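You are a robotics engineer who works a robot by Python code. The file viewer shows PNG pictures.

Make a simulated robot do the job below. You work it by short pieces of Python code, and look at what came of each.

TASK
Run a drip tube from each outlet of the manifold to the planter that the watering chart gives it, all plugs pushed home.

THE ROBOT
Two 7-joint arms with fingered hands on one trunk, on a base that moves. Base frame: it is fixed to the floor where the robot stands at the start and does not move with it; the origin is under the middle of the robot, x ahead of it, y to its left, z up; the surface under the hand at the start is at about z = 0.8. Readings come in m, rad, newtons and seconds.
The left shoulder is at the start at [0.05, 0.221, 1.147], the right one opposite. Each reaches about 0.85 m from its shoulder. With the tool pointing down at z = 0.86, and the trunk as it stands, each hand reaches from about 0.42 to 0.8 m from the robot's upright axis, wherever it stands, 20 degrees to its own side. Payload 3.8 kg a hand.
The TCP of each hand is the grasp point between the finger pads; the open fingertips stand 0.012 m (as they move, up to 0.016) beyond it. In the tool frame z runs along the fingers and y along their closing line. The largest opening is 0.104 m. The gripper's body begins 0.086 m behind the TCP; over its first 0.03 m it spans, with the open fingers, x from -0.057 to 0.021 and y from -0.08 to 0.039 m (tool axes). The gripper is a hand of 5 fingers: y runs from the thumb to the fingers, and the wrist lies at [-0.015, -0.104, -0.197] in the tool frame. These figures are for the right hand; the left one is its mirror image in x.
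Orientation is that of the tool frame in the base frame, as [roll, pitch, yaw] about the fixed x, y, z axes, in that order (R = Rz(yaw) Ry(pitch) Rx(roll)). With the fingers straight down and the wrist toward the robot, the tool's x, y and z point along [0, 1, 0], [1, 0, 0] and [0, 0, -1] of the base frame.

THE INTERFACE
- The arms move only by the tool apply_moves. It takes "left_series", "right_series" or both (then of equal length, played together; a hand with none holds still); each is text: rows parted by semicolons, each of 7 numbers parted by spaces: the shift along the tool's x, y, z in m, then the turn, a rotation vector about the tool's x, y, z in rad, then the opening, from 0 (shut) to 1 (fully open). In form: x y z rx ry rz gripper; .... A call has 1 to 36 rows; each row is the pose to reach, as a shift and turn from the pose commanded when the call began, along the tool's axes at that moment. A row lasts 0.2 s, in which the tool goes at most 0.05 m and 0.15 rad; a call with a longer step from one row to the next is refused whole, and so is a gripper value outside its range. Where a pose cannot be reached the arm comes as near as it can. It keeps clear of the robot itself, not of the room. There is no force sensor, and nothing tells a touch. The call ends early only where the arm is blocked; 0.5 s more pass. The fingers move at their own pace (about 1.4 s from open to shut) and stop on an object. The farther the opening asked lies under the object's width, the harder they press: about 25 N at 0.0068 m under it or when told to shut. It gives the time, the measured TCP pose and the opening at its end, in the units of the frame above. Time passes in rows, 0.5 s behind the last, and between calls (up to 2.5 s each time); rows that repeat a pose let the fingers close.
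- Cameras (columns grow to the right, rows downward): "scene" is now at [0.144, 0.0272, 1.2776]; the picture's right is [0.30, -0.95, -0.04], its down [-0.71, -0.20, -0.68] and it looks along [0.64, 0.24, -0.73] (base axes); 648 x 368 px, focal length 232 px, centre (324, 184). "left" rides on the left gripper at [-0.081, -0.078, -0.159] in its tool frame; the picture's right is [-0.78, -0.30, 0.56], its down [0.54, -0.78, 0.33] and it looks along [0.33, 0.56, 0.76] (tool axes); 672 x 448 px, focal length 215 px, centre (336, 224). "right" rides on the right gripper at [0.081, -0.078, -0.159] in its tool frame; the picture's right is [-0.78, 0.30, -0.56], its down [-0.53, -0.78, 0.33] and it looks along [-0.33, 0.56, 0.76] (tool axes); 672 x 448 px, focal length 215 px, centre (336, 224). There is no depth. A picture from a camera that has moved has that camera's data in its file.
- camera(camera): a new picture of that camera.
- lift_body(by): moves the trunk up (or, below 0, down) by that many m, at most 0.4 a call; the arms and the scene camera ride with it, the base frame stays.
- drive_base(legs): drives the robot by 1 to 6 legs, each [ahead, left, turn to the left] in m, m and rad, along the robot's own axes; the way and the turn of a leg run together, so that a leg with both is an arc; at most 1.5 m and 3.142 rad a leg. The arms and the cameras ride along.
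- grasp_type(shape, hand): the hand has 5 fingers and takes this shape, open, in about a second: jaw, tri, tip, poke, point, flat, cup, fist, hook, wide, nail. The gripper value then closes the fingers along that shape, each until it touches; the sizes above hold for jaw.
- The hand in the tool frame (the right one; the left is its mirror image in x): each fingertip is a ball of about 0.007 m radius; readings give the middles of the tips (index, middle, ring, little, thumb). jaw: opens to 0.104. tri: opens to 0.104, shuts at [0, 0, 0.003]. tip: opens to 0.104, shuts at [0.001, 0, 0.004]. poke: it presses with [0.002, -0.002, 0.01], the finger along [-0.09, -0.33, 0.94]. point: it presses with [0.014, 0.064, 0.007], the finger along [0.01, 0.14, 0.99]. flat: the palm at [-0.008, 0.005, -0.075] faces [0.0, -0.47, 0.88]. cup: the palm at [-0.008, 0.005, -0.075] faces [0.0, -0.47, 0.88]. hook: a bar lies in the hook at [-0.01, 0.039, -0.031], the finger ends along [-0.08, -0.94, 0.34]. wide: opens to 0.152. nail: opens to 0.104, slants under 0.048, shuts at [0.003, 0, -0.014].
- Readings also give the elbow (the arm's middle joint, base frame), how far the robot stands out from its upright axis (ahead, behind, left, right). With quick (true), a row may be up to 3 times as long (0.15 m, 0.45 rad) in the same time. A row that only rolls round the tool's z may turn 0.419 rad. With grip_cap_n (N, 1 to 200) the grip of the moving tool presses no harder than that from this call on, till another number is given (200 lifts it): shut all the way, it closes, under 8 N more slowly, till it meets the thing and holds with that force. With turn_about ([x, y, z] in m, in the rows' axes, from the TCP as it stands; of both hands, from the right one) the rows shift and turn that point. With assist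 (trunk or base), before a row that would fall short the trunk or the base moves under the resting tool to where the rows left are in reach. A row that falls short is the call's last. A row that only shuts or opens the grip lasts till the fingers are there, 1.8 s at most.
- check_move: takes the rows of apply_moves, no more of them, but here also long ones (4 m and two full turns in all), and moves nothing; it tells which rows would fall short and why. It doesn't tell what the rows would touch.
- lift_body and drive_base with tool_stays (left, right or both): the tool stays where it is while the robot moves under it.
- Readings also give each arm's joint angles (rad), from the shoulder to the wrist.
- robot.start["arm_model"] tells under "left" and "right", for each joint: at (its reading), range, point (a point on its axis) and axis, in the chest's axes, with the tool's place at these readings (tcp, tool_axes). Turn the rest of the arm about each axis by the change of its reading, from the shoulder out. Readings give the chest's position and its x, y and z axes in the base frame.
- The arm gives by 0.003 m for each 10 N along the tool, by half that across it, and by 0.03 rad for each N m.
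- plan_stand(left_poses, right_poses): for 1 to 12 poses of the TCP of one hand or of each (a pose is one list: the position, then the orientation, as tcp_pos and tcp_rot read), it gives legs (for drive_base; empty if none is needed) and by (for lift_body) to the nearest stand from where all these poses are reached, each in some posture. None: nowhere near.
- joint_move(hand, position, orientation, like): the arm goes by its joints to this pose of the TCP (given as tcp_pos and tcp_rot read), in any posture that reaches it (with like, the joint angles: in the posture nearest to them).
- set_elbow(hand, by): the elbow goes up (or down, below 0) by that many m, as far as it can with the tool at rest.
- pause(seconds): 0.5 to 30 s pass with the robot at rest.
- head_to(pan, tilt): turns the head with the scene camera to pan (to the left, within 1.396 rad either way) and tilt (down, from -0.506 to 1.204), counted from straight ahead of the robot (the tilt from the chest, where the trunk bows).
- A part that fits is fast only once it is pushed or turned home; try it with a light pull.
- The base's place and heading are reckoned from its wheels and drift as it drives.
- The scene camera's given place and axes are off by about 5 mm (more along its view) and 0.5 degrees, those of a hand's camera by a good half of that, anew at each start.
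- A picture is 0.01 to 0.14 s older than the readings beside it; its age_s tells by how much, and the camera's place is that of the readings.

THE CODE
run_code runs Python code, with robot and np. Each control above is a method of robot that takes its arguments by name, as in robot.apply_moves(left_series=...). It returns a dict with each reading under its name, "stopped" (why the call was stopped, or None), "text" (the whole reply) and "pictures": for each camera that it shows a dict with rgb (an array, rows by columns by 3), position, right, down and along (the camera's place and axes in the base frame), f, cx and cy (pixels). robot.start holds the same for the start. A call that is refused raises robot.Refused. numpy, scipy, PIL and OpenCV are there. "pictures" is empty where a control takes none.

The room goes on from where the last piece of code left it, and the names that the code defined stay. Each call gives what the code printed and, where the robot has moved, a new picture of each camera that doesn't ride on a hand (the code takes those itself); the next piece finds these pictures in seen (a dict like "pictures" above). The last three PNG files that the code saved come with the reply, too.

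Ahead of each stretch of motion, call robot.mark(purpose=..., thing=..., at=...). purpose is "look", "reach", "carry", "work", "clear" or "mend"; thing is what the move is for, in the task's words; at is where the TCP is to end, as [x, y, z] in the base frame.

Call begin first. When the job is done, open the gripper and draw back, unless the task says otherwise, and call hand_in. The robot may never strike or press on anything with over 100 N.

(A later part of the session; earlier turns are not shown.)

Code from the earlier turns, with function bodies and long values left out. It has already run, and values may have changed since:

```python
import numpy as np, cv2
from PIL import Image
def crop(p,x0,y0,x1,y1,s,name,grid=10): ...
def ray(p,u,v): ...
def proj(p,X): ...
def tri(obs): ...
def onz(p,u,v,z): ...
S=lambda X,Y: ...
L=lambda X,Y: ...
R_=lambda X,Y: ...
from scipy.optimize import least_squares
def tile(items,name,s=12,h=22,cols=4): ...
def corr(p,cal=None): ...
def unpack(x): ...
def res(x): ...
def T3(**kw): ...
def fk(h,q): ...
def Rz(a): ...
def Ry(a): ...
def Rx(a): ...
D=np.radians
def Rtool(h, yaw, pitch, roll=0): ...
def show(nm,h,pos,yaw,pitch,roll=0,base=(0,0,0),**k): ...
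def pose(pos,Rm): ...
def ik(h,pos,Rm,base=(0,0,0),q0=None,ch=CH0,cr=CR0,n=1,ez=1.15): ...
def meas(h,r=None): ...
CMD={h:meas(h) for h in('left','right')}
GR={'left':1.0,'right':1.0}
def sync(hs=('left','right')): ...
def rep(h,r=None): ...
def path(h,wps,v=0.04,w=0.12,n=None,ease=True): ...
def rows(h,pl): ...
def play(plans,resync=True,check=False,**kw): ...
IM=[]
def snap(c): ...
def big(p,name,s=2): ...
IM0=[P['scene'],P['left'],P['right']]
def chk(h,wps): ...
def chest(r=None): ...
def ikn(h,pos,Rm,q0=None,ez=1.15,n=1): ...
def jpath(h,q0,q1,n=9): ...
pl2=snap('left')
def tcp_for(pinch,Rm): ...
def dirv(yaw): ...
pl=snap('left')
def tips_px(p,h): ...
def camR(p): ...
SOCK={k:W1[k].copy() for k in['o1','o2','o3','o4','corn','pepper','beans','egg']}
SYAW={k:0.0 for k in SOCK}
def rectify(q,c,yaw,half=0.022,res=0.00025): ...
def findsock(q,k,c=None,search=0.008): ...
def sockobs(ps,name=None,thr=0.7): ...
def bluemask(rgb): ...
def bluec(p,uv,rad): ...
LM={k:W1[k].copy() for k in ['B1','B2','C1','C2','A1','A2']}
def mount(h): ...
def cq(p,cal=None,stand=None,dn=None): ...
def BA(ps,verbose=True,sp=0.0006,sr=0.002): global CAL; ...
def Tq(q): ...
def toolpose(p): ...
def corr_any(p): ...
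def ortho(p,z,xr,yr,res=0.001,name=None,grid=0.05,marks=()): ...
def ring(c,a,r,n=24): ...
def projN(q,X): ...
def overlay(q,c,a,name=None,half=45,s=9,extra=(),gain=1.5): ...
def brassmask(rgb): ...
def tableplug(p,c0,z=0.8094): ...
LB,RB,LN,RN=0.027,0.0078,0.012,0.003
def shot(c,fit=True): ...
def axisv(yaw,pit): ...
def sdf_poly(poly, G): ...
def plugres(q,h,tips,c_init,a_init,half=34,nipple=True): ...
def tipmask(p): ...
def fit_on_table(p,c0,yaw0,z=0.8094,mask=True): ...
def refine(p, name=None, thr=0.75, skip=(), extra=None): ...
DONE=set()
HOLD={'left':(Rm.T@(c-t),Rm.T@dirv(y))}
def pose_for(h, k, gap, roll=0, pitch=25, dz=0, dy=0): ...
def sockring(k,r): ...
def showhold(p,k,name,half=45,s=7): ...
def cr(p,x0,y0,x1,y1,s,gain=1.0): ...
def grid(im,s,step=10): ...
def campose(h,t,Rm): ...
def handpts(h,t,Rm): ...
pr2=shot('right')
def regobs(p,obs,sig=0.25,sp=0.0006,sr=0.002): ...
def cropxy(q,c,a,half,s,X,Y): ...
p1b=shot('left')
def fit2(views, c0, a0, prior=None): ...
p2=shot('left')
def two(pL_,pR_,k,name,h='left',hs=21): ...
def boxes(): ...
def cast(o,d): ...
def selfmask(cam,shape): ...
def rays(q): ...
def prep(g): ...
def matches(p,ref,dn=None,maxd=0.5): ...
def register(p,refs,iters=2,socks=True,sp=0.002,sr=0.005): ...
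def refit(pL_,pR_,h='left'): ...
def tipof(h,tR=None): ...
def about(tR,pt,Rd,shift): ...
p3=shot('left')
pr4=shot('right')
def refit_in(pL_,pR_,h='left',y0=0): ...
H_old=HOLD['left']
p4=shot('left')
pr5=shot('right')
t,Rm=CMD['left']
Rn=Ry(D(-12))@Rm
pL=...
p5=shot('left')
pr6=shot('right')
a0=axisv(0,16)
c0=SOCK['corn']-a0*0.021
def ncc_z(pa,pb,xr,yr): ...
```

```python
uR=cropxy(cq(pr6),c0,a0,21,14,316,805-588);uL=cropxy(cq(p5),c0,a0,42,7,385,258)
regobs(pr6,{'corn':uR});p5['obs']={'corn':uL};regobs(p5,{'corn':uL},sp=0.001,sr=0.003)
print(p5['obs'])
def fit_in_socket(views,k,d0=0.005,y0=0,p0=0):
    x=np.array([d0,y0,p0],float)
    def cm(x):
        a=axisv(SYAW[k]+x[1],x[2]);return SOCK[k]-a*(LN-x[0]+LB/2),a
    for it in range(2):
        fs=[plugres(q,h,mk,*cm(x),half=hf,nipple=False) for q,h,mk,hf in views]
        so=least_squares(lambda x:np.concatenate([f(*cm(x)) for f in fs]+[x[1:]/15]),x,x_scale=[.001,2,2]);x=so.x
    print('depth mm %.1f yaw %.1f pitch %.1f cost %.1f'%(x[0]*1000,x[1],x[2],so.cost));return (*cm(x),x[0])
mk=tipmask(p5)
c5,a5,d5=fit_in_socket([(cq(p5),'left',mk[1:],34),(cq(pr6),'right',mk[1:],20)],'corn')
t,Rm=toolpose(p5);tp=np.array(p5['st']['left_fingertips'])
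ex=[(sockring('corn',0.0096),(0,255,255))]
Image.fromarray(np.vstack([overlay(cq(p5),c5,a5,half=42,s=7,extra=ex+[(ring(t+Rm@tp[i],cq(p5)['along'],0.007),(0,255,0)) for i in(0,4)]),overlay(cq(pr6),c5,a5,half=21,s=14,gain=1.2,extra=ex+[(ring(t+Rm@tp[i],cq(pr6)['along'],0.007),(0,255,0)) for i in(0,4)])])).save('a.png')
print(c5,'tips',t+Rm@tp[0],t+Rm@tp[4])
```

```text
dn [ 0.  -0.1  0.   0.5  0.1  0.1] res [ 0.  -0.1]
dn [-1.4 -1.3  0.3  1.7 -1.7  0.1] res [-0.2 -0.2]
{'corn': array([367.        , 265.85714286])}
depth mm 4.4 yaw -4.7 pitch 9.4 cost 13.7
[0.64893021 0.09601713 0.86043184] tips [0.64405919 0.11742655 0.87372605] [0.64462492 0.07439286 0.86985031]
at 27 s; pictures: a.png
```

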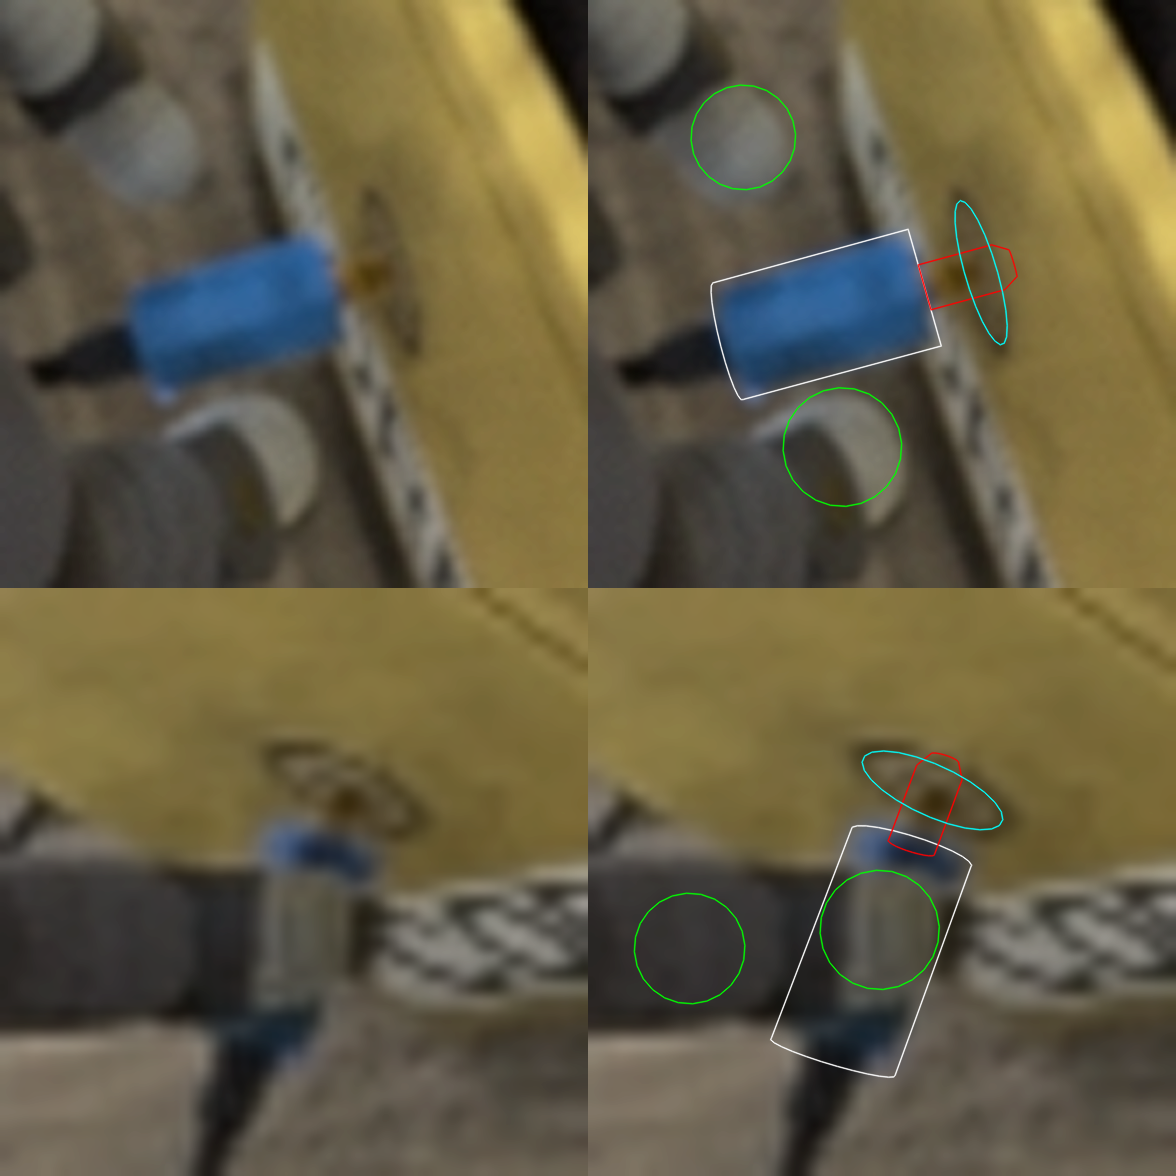

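```python
t,Rm=CMD['left'];sh=np.array([0.003,0.0012,-0.013])
pL=[(t+sh*s,Rm,0.28) for s in(0.35,0.8,1.0)]+[(t+sh,Rm,0.0)]
play({'left':pL},resync=False)
p6=shot('left');register(p6,[p5]);pr7=shot('right');pr7['dn']=pr6['dn'].copy()
def both(pL_,pR_,c,a,name,k='corn',h='left'):
    t,Rm=toolpose(pL_);tp=np.array(pL_['st'][h+'_fingertips']);ex=[(sockring(k,0.0096),(0,255,255))]
    Image.fromarray(np.vstack([overlay(cq(pL_),c,a,half=42,s=7,extra=ex+[(ring(t+Rm@tp[i],cq(pL_)['along'],0.007),(0,255,0)) for i in(0,4)]),overlay(cq(pR_),c,a,half=21,s=14,gain=1.3,extra=ex+[(ring(t+Rm@tp[i],cq(pR_)['along'],0.007),(0,255,0)) for i in(0,4)])])).save(name)
    print('tips',(t+Rm@tp[0]).round(4),(t+Rm@tp[4]).round(4))
mk=tipmask(p6)
c6,a6,d6=fit_in_socket([(cq(p6),'left',mk,34),(cq(pr7),'right',mk[1:],20)],'corn');print(c6)
both(p6,pr7,c6,a6,'a.png')
```

```text
left 4 rows; err mm [-1.  -3.8 -1.1] deg [-0.34 -0.09 -0.13]
left t 29.5 stopped None pos [0.6466 0.0946 0.8594] gap 0.0063 elbow [0.3995, 0.2588, 1.1215] q [1.662, 0.216, -1.916, 1.443, -2.265, 1.813, -0.073]
   tips [[-0.0024, 0.0104, 0.0039], [0.0085, -0.0032, -0.0526], [0.025, -0.0083, -0.0612], [0.0365, -0.0073, -0.0648], [-0.0001, -0.0088, 0.0019]] chest [0.0691, -0.0001, 1.1523] base [0.0568, 0.0013, -0.001]
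register [366] med px 0.48 dn [-1.4 -0.2  0.1  2.6  1.3  0.7]
depth mm 4.5 yaw -7.1 pitch 7.9 cost 8.1
[0.64896655 0.09691399 0.86099825]
tips [0.6492 0.1082 0.8581] [0.6468 0.089  0.857 ]
at 29 s; pictures: scene, a.png
```

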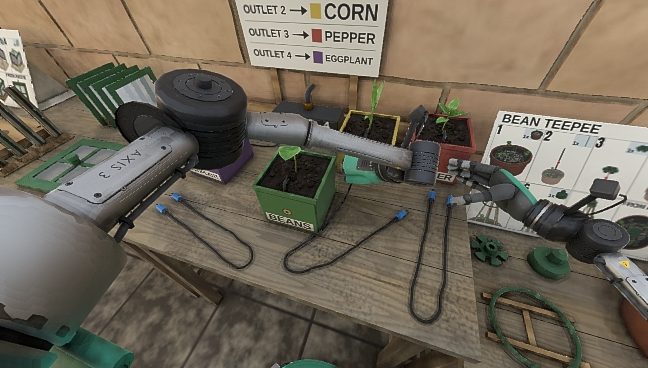

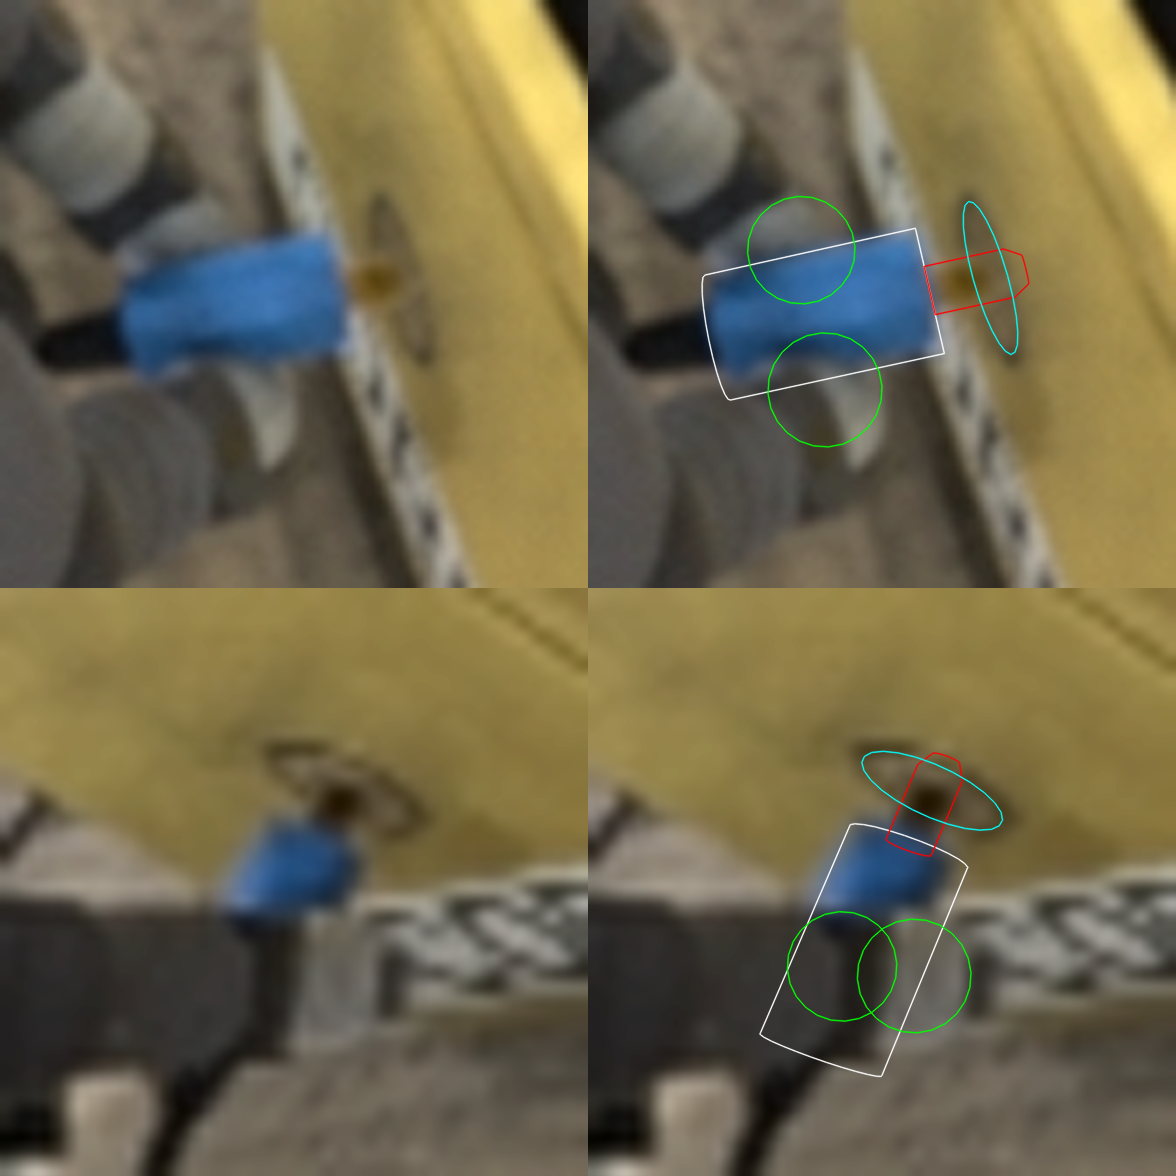

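```python
a_=axisv(-6,0);c_=SOCK['corn']-a_*(LN-0.0045+LB/2)
both(p6,pr7,c_,a_,'a.png')
Image.fromarray(cr(pr7,205,240,305,320,10,1.5)).save('b.png')
Image.fromarray(cr(p6,270,190,390,330,7,1.6)).save('c.png')
```

```text
tips [0.6492 0.1082 0.8581] [0.6468 0.089  0.857 ]
at 29 s; pictures: a.png, b.png, c.png
```

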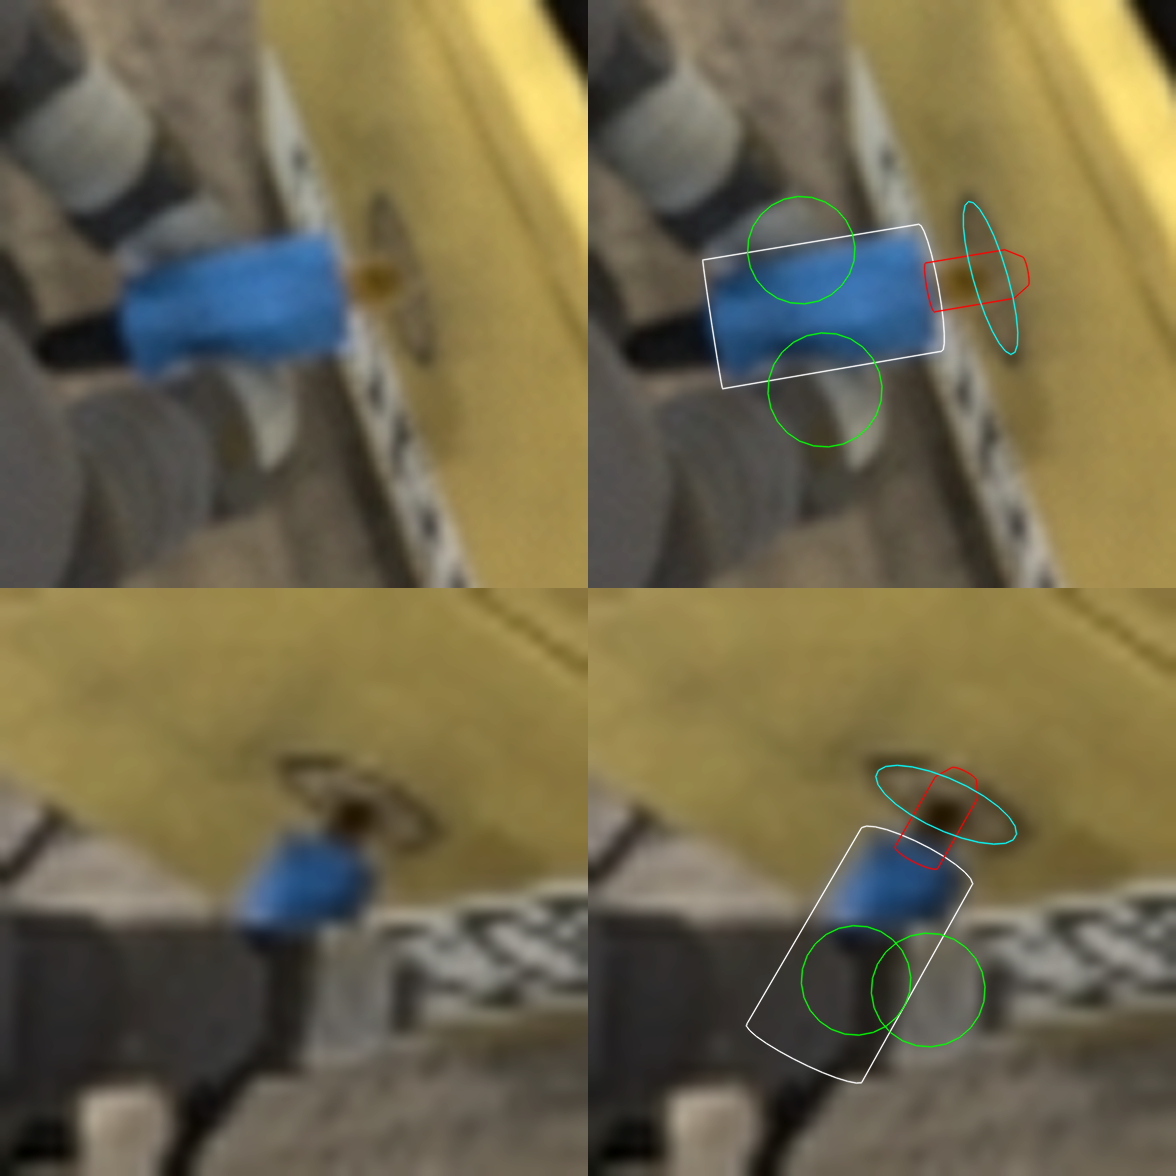

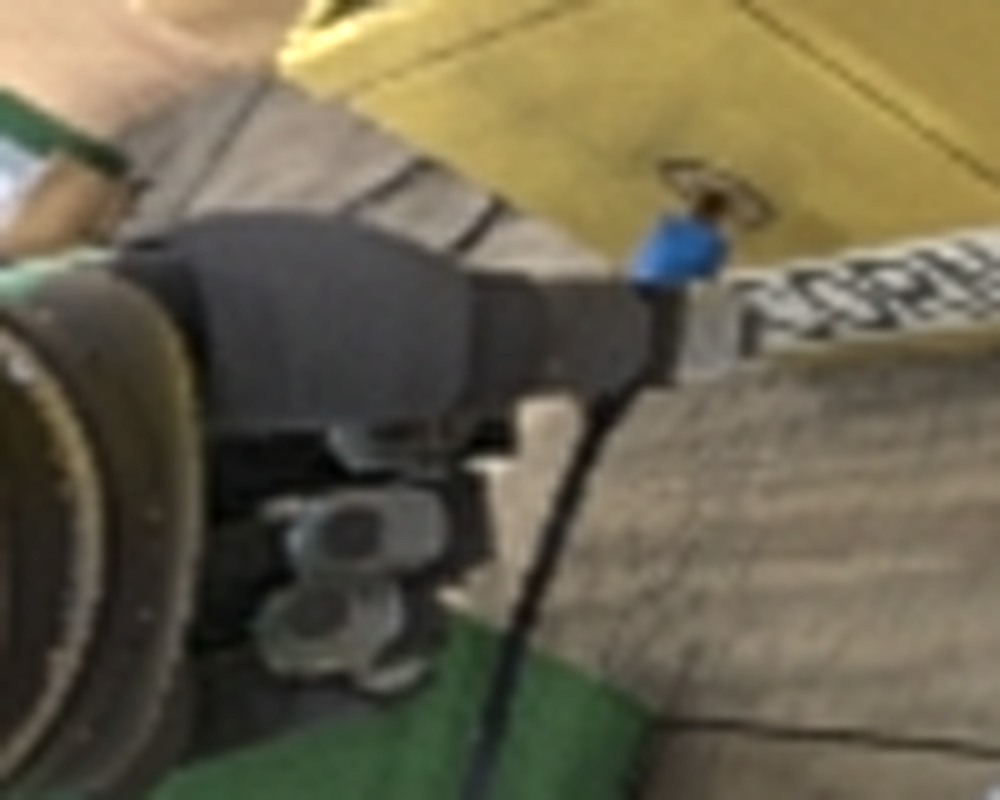

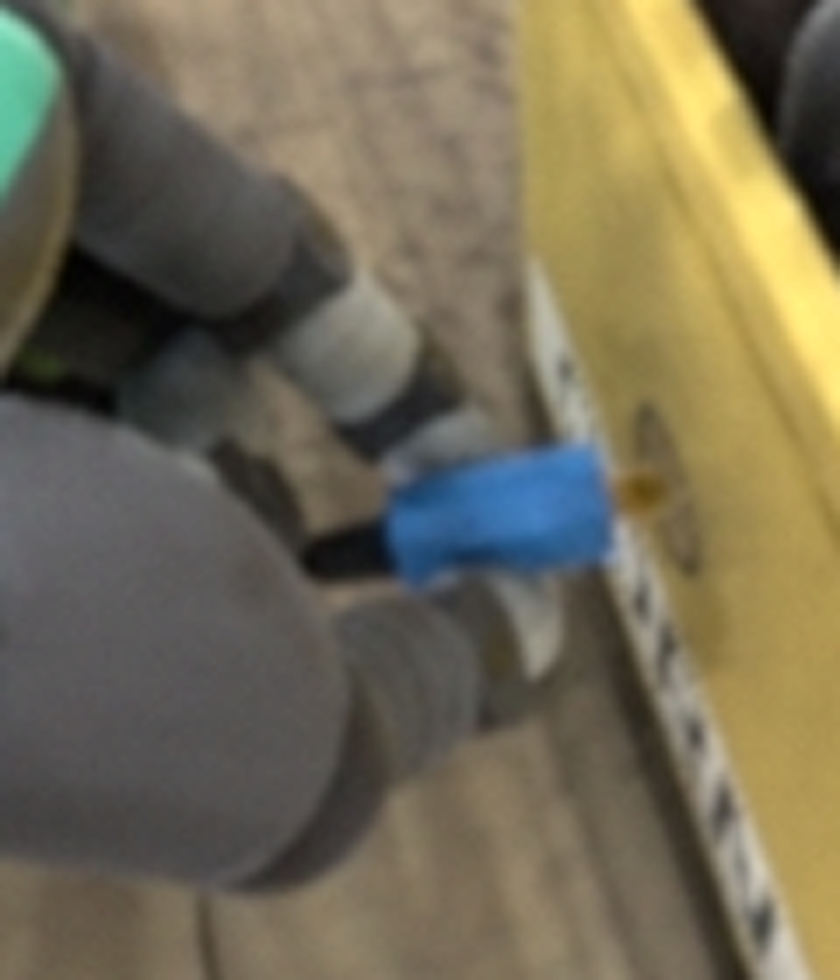

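```python
t,Rm=CMD['left']
robot.mark(purpose='work',thing='push the plug home into the corn planter socket',at=[0.656,0.094,0.86])
pL=[(t+d,Rm,0.0) for d in np.array([[0.001,-0.0018,0],[0.004,-0.002,0],[0.007,-0.002,0],[0.0095,-0.002,0]])]
play({'left':pL},resync=False)
p7=shot('left');register(p7,[p6]);pr8=shot('right');pr8['dn']=pr6['dn'].copy()
a_=axisv(0,0);c_=SOCK['corn']-a_*(LB/2)
both(p7,pr8,c_,a_,'a.png')
```

```text
left 4 rows; err mm [-5.2 -2.8 -0.7] deg [-0.2   0.08  0.14]
left t 30.6 stopped None pos [0.6519 0.0936 0.8598] gap 0.0063 elbow [0.3971, 0.2501, 1.1193] q [1.66, 0.199, -1.916, 1.401, -2.262, 1.803, -0.094]
   tips [[-0.0003, 0.0092, 0.0043], [0.0082, -0.002, -0.0587], [0.0249, -0.0049, -0.0648], [0.0361, -0.0045, -0.0693], [0.0015, -0.0083, 0.0016]] chest [0.0669, -0.0001, 1.1517] base [0.0545, -0.0025, -0.003]
register [362] med px 0.37 dn [-1.5 -0.3  0.4  4.  -0.6  2.1]
tips [0.6532 0.1062 0.8565] [0.6508 0.0886 0.8564]
at 31 s; pictures: scene, a.png
```

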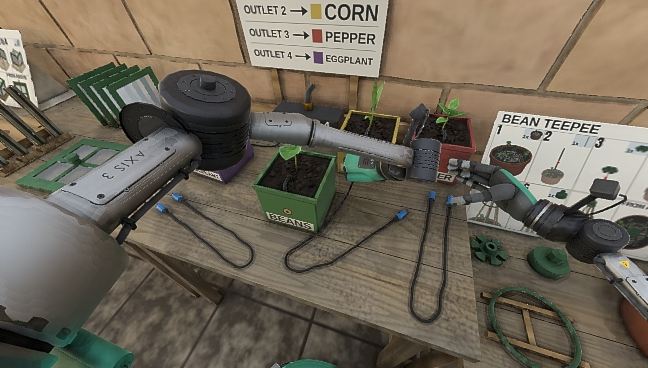

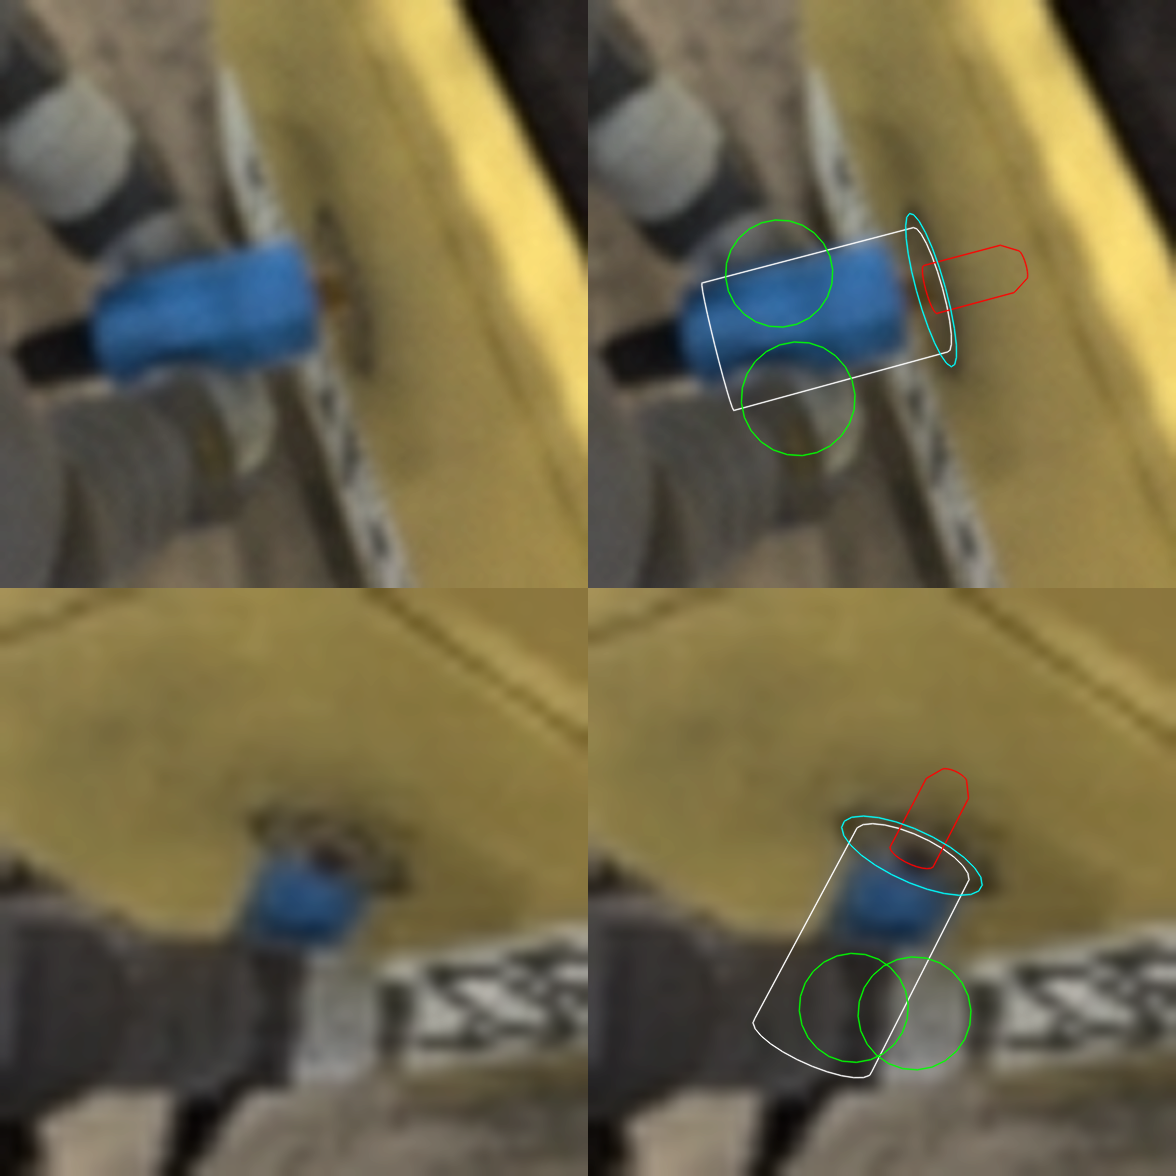

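```python
t,Rm=CMD['left']
pL=[(t+d,Rm,0.0) for d in np.array([[0.002,-0.001,0.0003],[0.004,-0.0012,0.0005]])]
play({'left':pL},resync=False)
p8=shot('left');register(p8,[p7]);pr9=shot('right');pr9['dn']=pr6['dn'].copy()
both(p8,pr9,c_,a_,'a.png')
```

```text
left 2 rows; err mm [-3.9 -2.3 -1.5] deg [-0.2   0.08  0.14]
left t 31.5 stopped None pos [0.6572 0.0929 0.8595] gap 0.0062 elbow [0.3986, 0.2461, 1.1233] q [1.658, 0.187, -1.915, 1.377, -2.262, 1.794, -0.106]
   tips [[-0.0002, 0.0108, 0.0045], [0.0082, -0.002, -0.0587], [0.0249, -0.0049, -0.0648], [0.0361, -0.0045, -0.0693], [0.0015, -0.0083, 0.0016]] chest [0.0672, 0.0001, 1.1516] base [0.0547, -0.0025, -0.003]
register [359] med px 0.61 dn [-3.3  0.2  1.   4.4  8.   2.7]
tips [0.6564 0.107  0.8564] [0.6539 0.0878 0.8564]
at 32 s; pictures: scene, a.png
```

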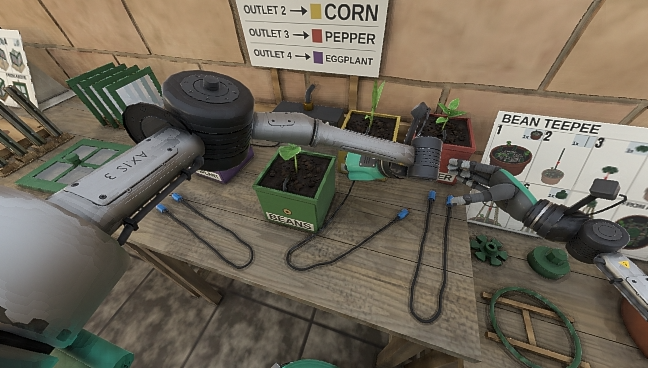

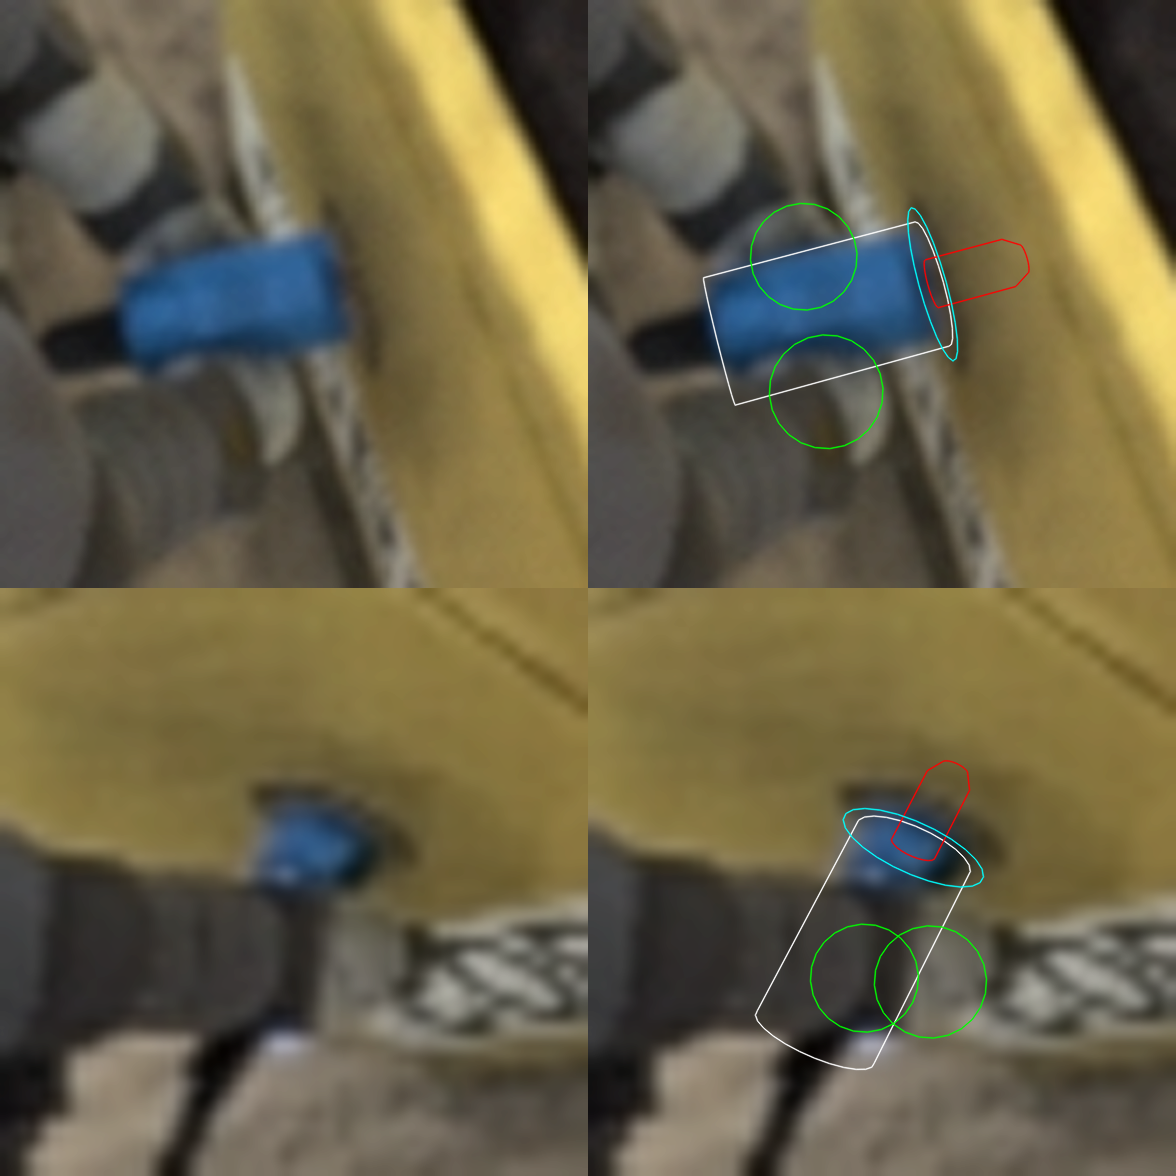

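```python
def shift(pa,pb,box):
    x0,y0,x1,y1=box;A,B=[cv2.cvtColor(p['rgb'][y0:y1,x0:x1],cv2.COLOR_RGB2GRAY).astype('f4') for p in(pa,pb)]
    M=np.eye(2,3,dtype='f4');cv2.findTransformECC(A,B,M,cv2.MOTION_TRANSLATION);return M[:,2].round(2)
for pb in(pr6,pr8,pr9):print('corn',shift(pr2,pb,(285,195,322,255)),'pepper',shift(pr2,pb,(330,110,420,175)),'beans',shift(pr2,pb,(145,350,200,400)),'chart',shift(pr2,pb,(150,70,240,160)))
t,Rm=CMD['left']
robot.mark(purpose='work',thing='light pull on the plug in the corn socket',at=list(t-[0.006,0,0]))
play({'left':[(t+[-0.003,0,0],Rm,0.0),(t+[-0.006,0,0],Rm,0.0)]},resync=False)
p9=shot('left');register(p9,[p8]);pr10=shot('right');pr10['dn']=pr6['dn'].copy()
Image.fromarray(np.vstack([np.hstack([cr(p,315,235,385,295,8,1.8) for p in(p8,p9)]),np.hstack([cr(p,256,245,296,285,14,1.6) for p in(pr9,pr10)])])).save('a.png')
```

```text
corn [0.32 0.03] pepper [0.49 0.15] beans [-0.02  0.11] chart [ 0.12 -0.11]
corn [ 1.56 -0.33] pepper [1.48 0.22] beans [ 0.72 -0.98] chart [ 1.27 -0.29]
corn [ 1.38 -0.07] pepper [1.09 0.17] beans [ 0.27 -0.34] chart [ 0.74 -0.19]
left 2 rows; err mm [ 1.9 -2.7 -1.8] deg [-0.3  -0.32  0.01]
left t 32.2 stopped None pos [0.657  0.0925 0.8592] gap 0.0062 elbow [0.3997, 0.2488, 1.1231] q [1.66, 0.194, -1.915, 1.395, -2.265, 1.798, -0.096]
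   tips [[-0.0019, 0.0102, 0.0035], [0.0082, -0.002, -0.0587], [0.0249, -0.0049, -0.0648], [0.0361, -0.0045, -0.0693], [0.0005, -0.0092, 0.0027]] chest [0.0698, -0.0001, 1.1537] base [0.055, -0.0026, -0.003]
register [364] med px 0.20 dn [-2.9 -0.6  0.7  4.3  7.2  2.3]
at 32 s; pictures: scene, a.png
```

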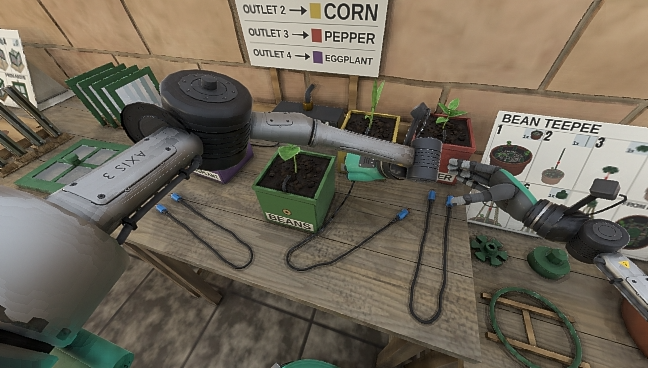

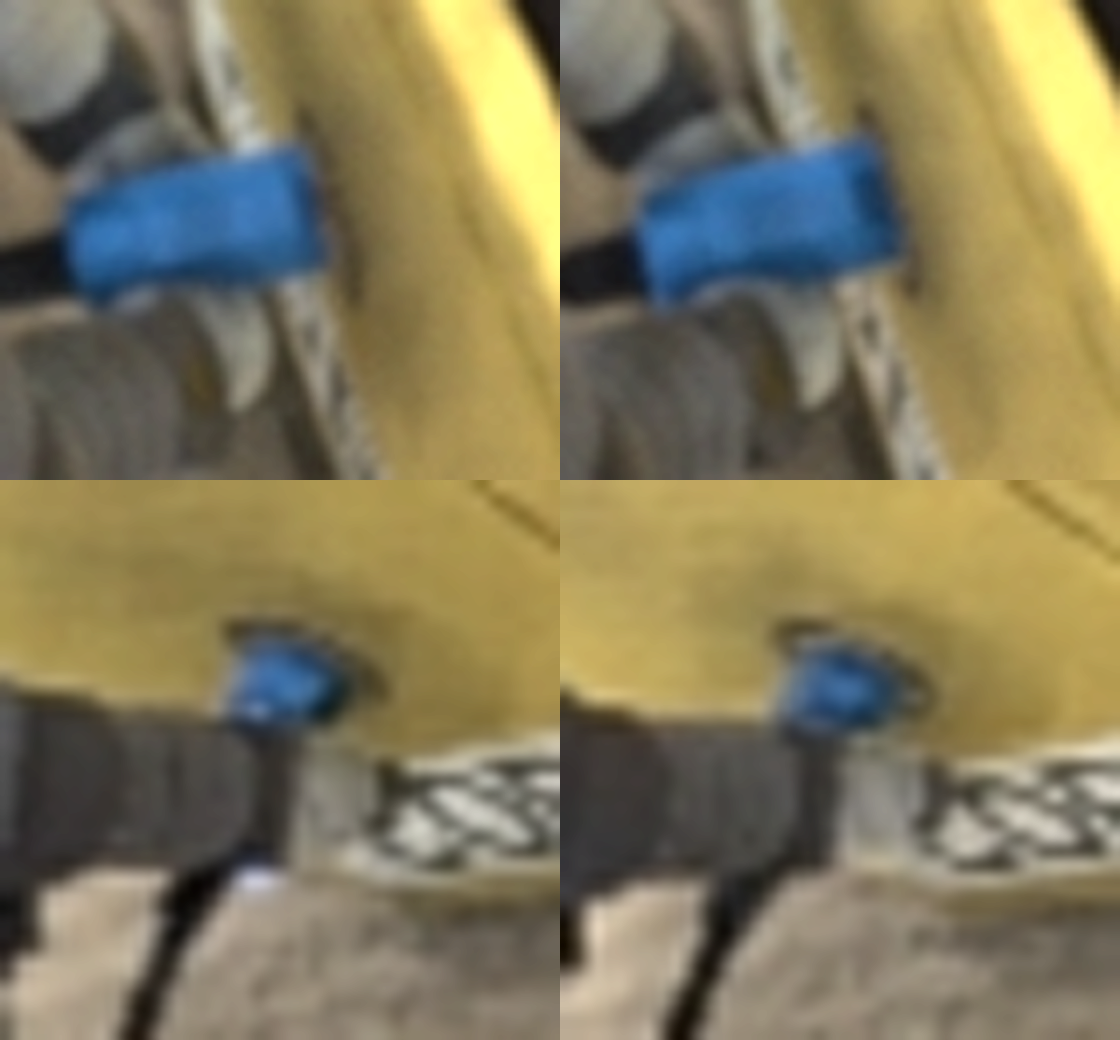

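```python
DONE.add('corn')
ps2=shot('scene');refine(ps2,skip=('o1','o2','o3','o4'))
u=bluec(ps2,proj(cq(ps2),LM['B2']),12);cB2=onz(cq(ps2),*u,0.8094);print(cB2)
t,Rm=CMD['left'];sync(['right']);tr,Rr_=CMD['right']
print(proj(campose('right',tr+[0,-0.1,0],Rr_),cB2))
Rg=Rtool('left',-40,32);hover=tcp_for(cB2+[0,0,0.03],Rg)
robot.mark(purpose='clear',thing='plug in the corn socket',at=[0.635,0.09,0.90])
t=t+[0.002,0,0]
play({'left':[(t,Rm,0.28)]},resync=False)
robot.mark(purpose='reach',thing='second plug of the corn tube',at=list(hover))
sync(['left']);t,Rm=CMD['left']
pL=path('left',[(t+[-0.012,0,0.028],Rm),([0.60,0.035,0.895],Rtool('left',-20,32,2)),(hover,Rg)],v=0.03)
pR=path('right',[(tr+[0,-0.1,0],Rr_)])
play({'left':pL,'right':pR},check=True)
play({'left':pL,'right':pR})
ph=shot('left');refine(ph);big(ph,'a.png');pr11=shot('right');refine(pr11);big(pr11,'b.png')
```

```text
reg ['beans'] dn [ 0.  -0.   0.   0.1  0.2 -0. ] res px [ 0.01 -0.01]
[ 0.56824655 -0.03037776  0.8094    ]
[281.53380122 331.67683108]
left 1 rows; err mm [ 0.4 -3.4 -0.2] deg [-0.29 -0.09 -0.1 ]
left t 32.8 stopped None pos [0.6575 0.0918 0.8608] gap 0.0098 elbow [0.4034, 0.2493, 1.1216] q [1.662, 0.194, -1.915, 1.391, -2.265, 1.796, -0.101]
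   tips [[-0.0013, 0.013, 0.0037], [0.0082, -0.002, -0.0587], [0.0249, -0.0049, -0.0648], [0.0361, -0.0045, -0.0693], [-0.0006, -0.0129, 0.0023]] chest [0.0685, 0.0005, 1.1518] base [0.0547, -0.0026, -0.003]
10 rows every row is in reach
left fingertips at the last pose, as now bent (base frame): [[0.578, -0.021, 0.84], [0.537, -0.006, 0.888], [0.521, 0.003, 0.884], [0.511, 0.011, 0.882], [0.561, -0.039, 0.84]]
right fingertips at the last pose, as now bent (base frame): [[0.679, -0.211, 0.905], [0.68, -0.213, 0.888], [0.68, -0.22, 0.872], [0.678, -0.241, 0.861], [0.562, -0.213, 0.899]]
left 10 rows; err mm [0.5 0.9 0.9] deg [ 0.08 -0.1   0.34]
left t 35.3 stopped None pos [ 0.5673 -0.0283  0.8433] gap 0.0306 elbow [0.4021, 0.2609, 1.1481] q [1.756, 0.23, -2.04, 1.857, -2.436, 1.494, -0.218]
   tips [[-0.0002, 0.0215, 0.0047], [0.0092, -0.0036, -0.0472], [0.0252, -0.0066, -0.0548], [0.0365, -0.0081, -0.062], [-0.0001, -0.0233, 0.0024]] chest [0.0703, -0.0009, 1.1535] base [0.0547, -0.0025, -0.003]
right 10 rows; err mm [ 2.2  0.1 -2.5] deg [ 0.   -0.1   0.12]
right t 35.3 stopped None pos [ 0.6216 -0.2161  0.8983] gap 0.1039 elbow [0.1907, -0.352, 0.8995] q [0.358, 0.466, 0.087, 1.44, -1.37, 1.089, -3.018]
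   tips [[0.0059, 0.0577, 0.003], [-0.0116, 0.0588, 0.0043], [-0.0286, 0.0594, 0.0], [-0.0426, 0.0575, -0.019], [0.0005, -0.0591, 0.0025]] chest [0.0703, -0.0009, 1.1535] base [0.0547, -0.0025, -0.003]
reg ['o1', 'pepper'] dn [ 0.1  0.4 -0.3 -0.  -1.  -0. ] res px [-0.11 -0.02  0.06  0.08]
reg ['pepper'] dn [-0.3  0.  -0.  -0.2 -1.3  0. ] res px [-0.08  0.01]
at 35 s; pictures: scene, a.png, b.png
```

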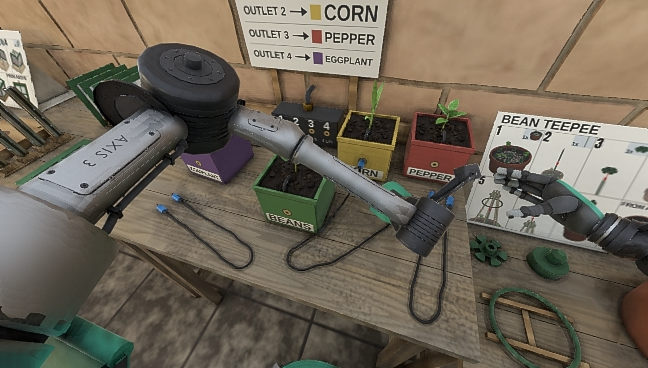

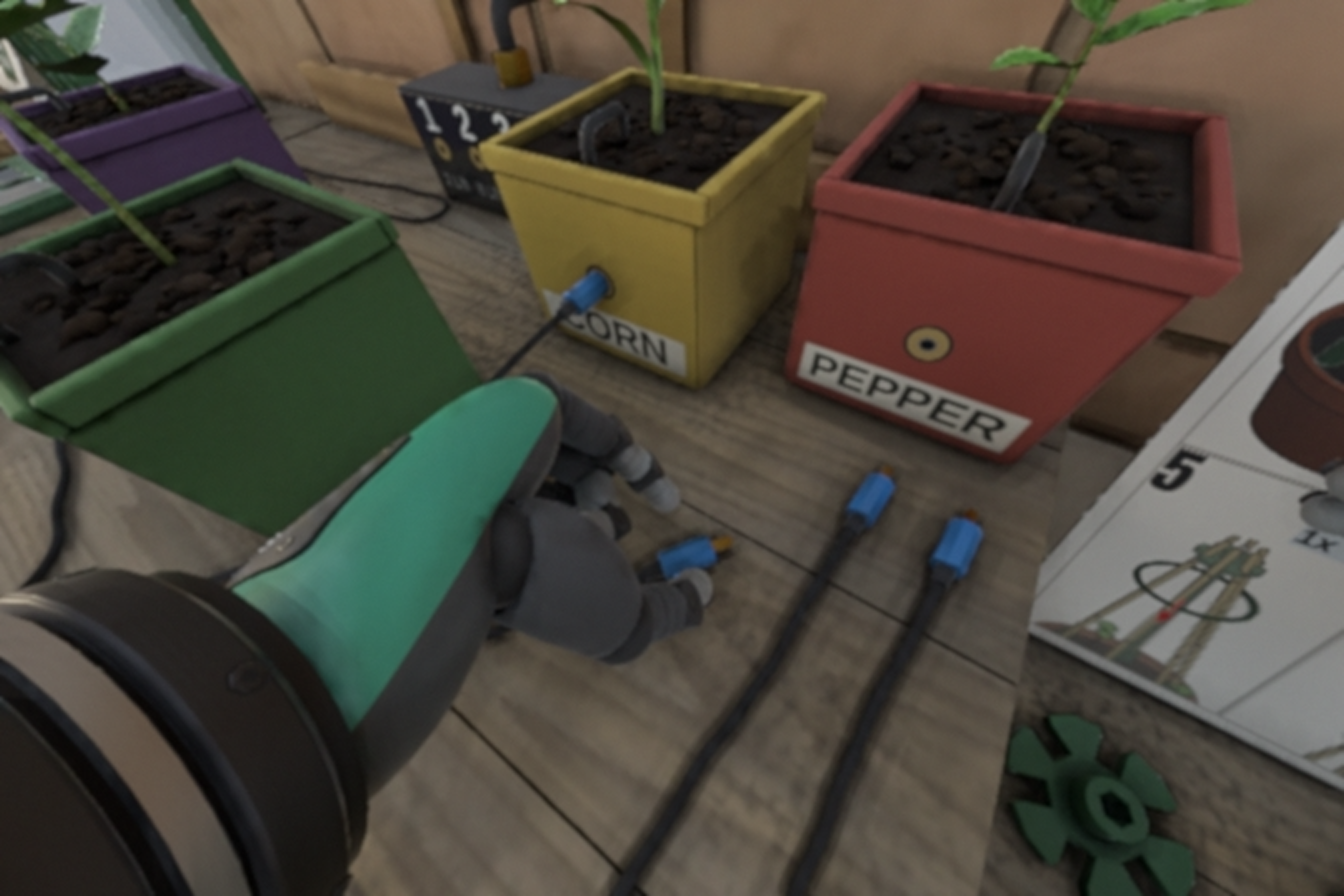

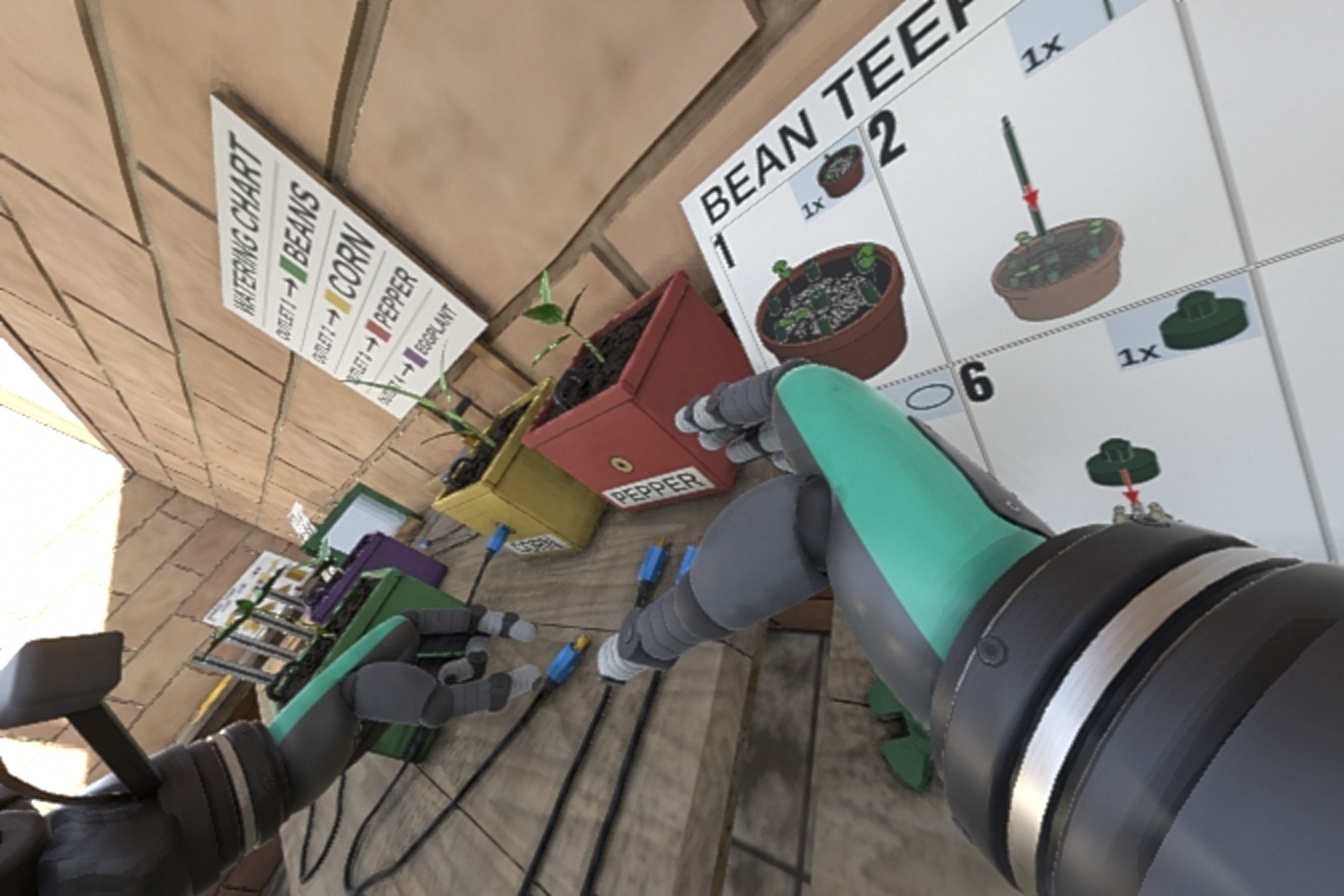

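```python
for p in(ph,pr11):
    q=cq(p)
    for k in('C1','C2'):
        if p is pr11 and k=='C2':continue
        o=bluec(p,proj(q,LM[k]),8)
        if o is not None:p['obs'][k]=o
    regobs(p,{})
c,y,cost=fit_on_table(ph,cB2,-40,z=0.8088);print(c,y,cost)
c2,a2,cost=fit2([(cq(ph),'left',tipmask(ph),30,True),(cq(pr11),'right',[],22,True)],c,dirv(y));print(c2,a2,cost)
both(ph,pr11,c2,a2,'a.png')
t,Rm=toolpose(ph);tp=np.array(ph['st']['left_fingertips'])
q=cq(pr11);im=cr(pr11,220,290,310,370,10,1.3)
for i in(0,4):cv2.polylines(im,[((projN(q,ring(t+Rm@tp[i],q['along'],0.007))-[220,290])*10).astype('i4')],True,(0,255,0),1)
Image.fromarray(im).save('b.png')
```

```text
dn [-0.   0.4 -0.3 -0.  -1.   0.2] res [-0.4 -0.   0.5  0.2 -0.5  0.2 -0.7  0.1]
dn [-0.3  0.  -0.  -0.1 -1.4  0.1] res [-0.2  0.1 -0.6 -0.1]
[ 0.56846536 -0.03031446  0.8088    ] -33.61896265999975 5.835764591770452
[ 0.56821433 -0.03041222  0.80926457] [ 0.83977407 -0.54249281 -0.02193339] 28.70279370752808
tips [ 0.5816 -0.0122  0.8389] [ 0.552  -0.0459  0.8407]
at 35 s; pictures: a.png, b.png
```

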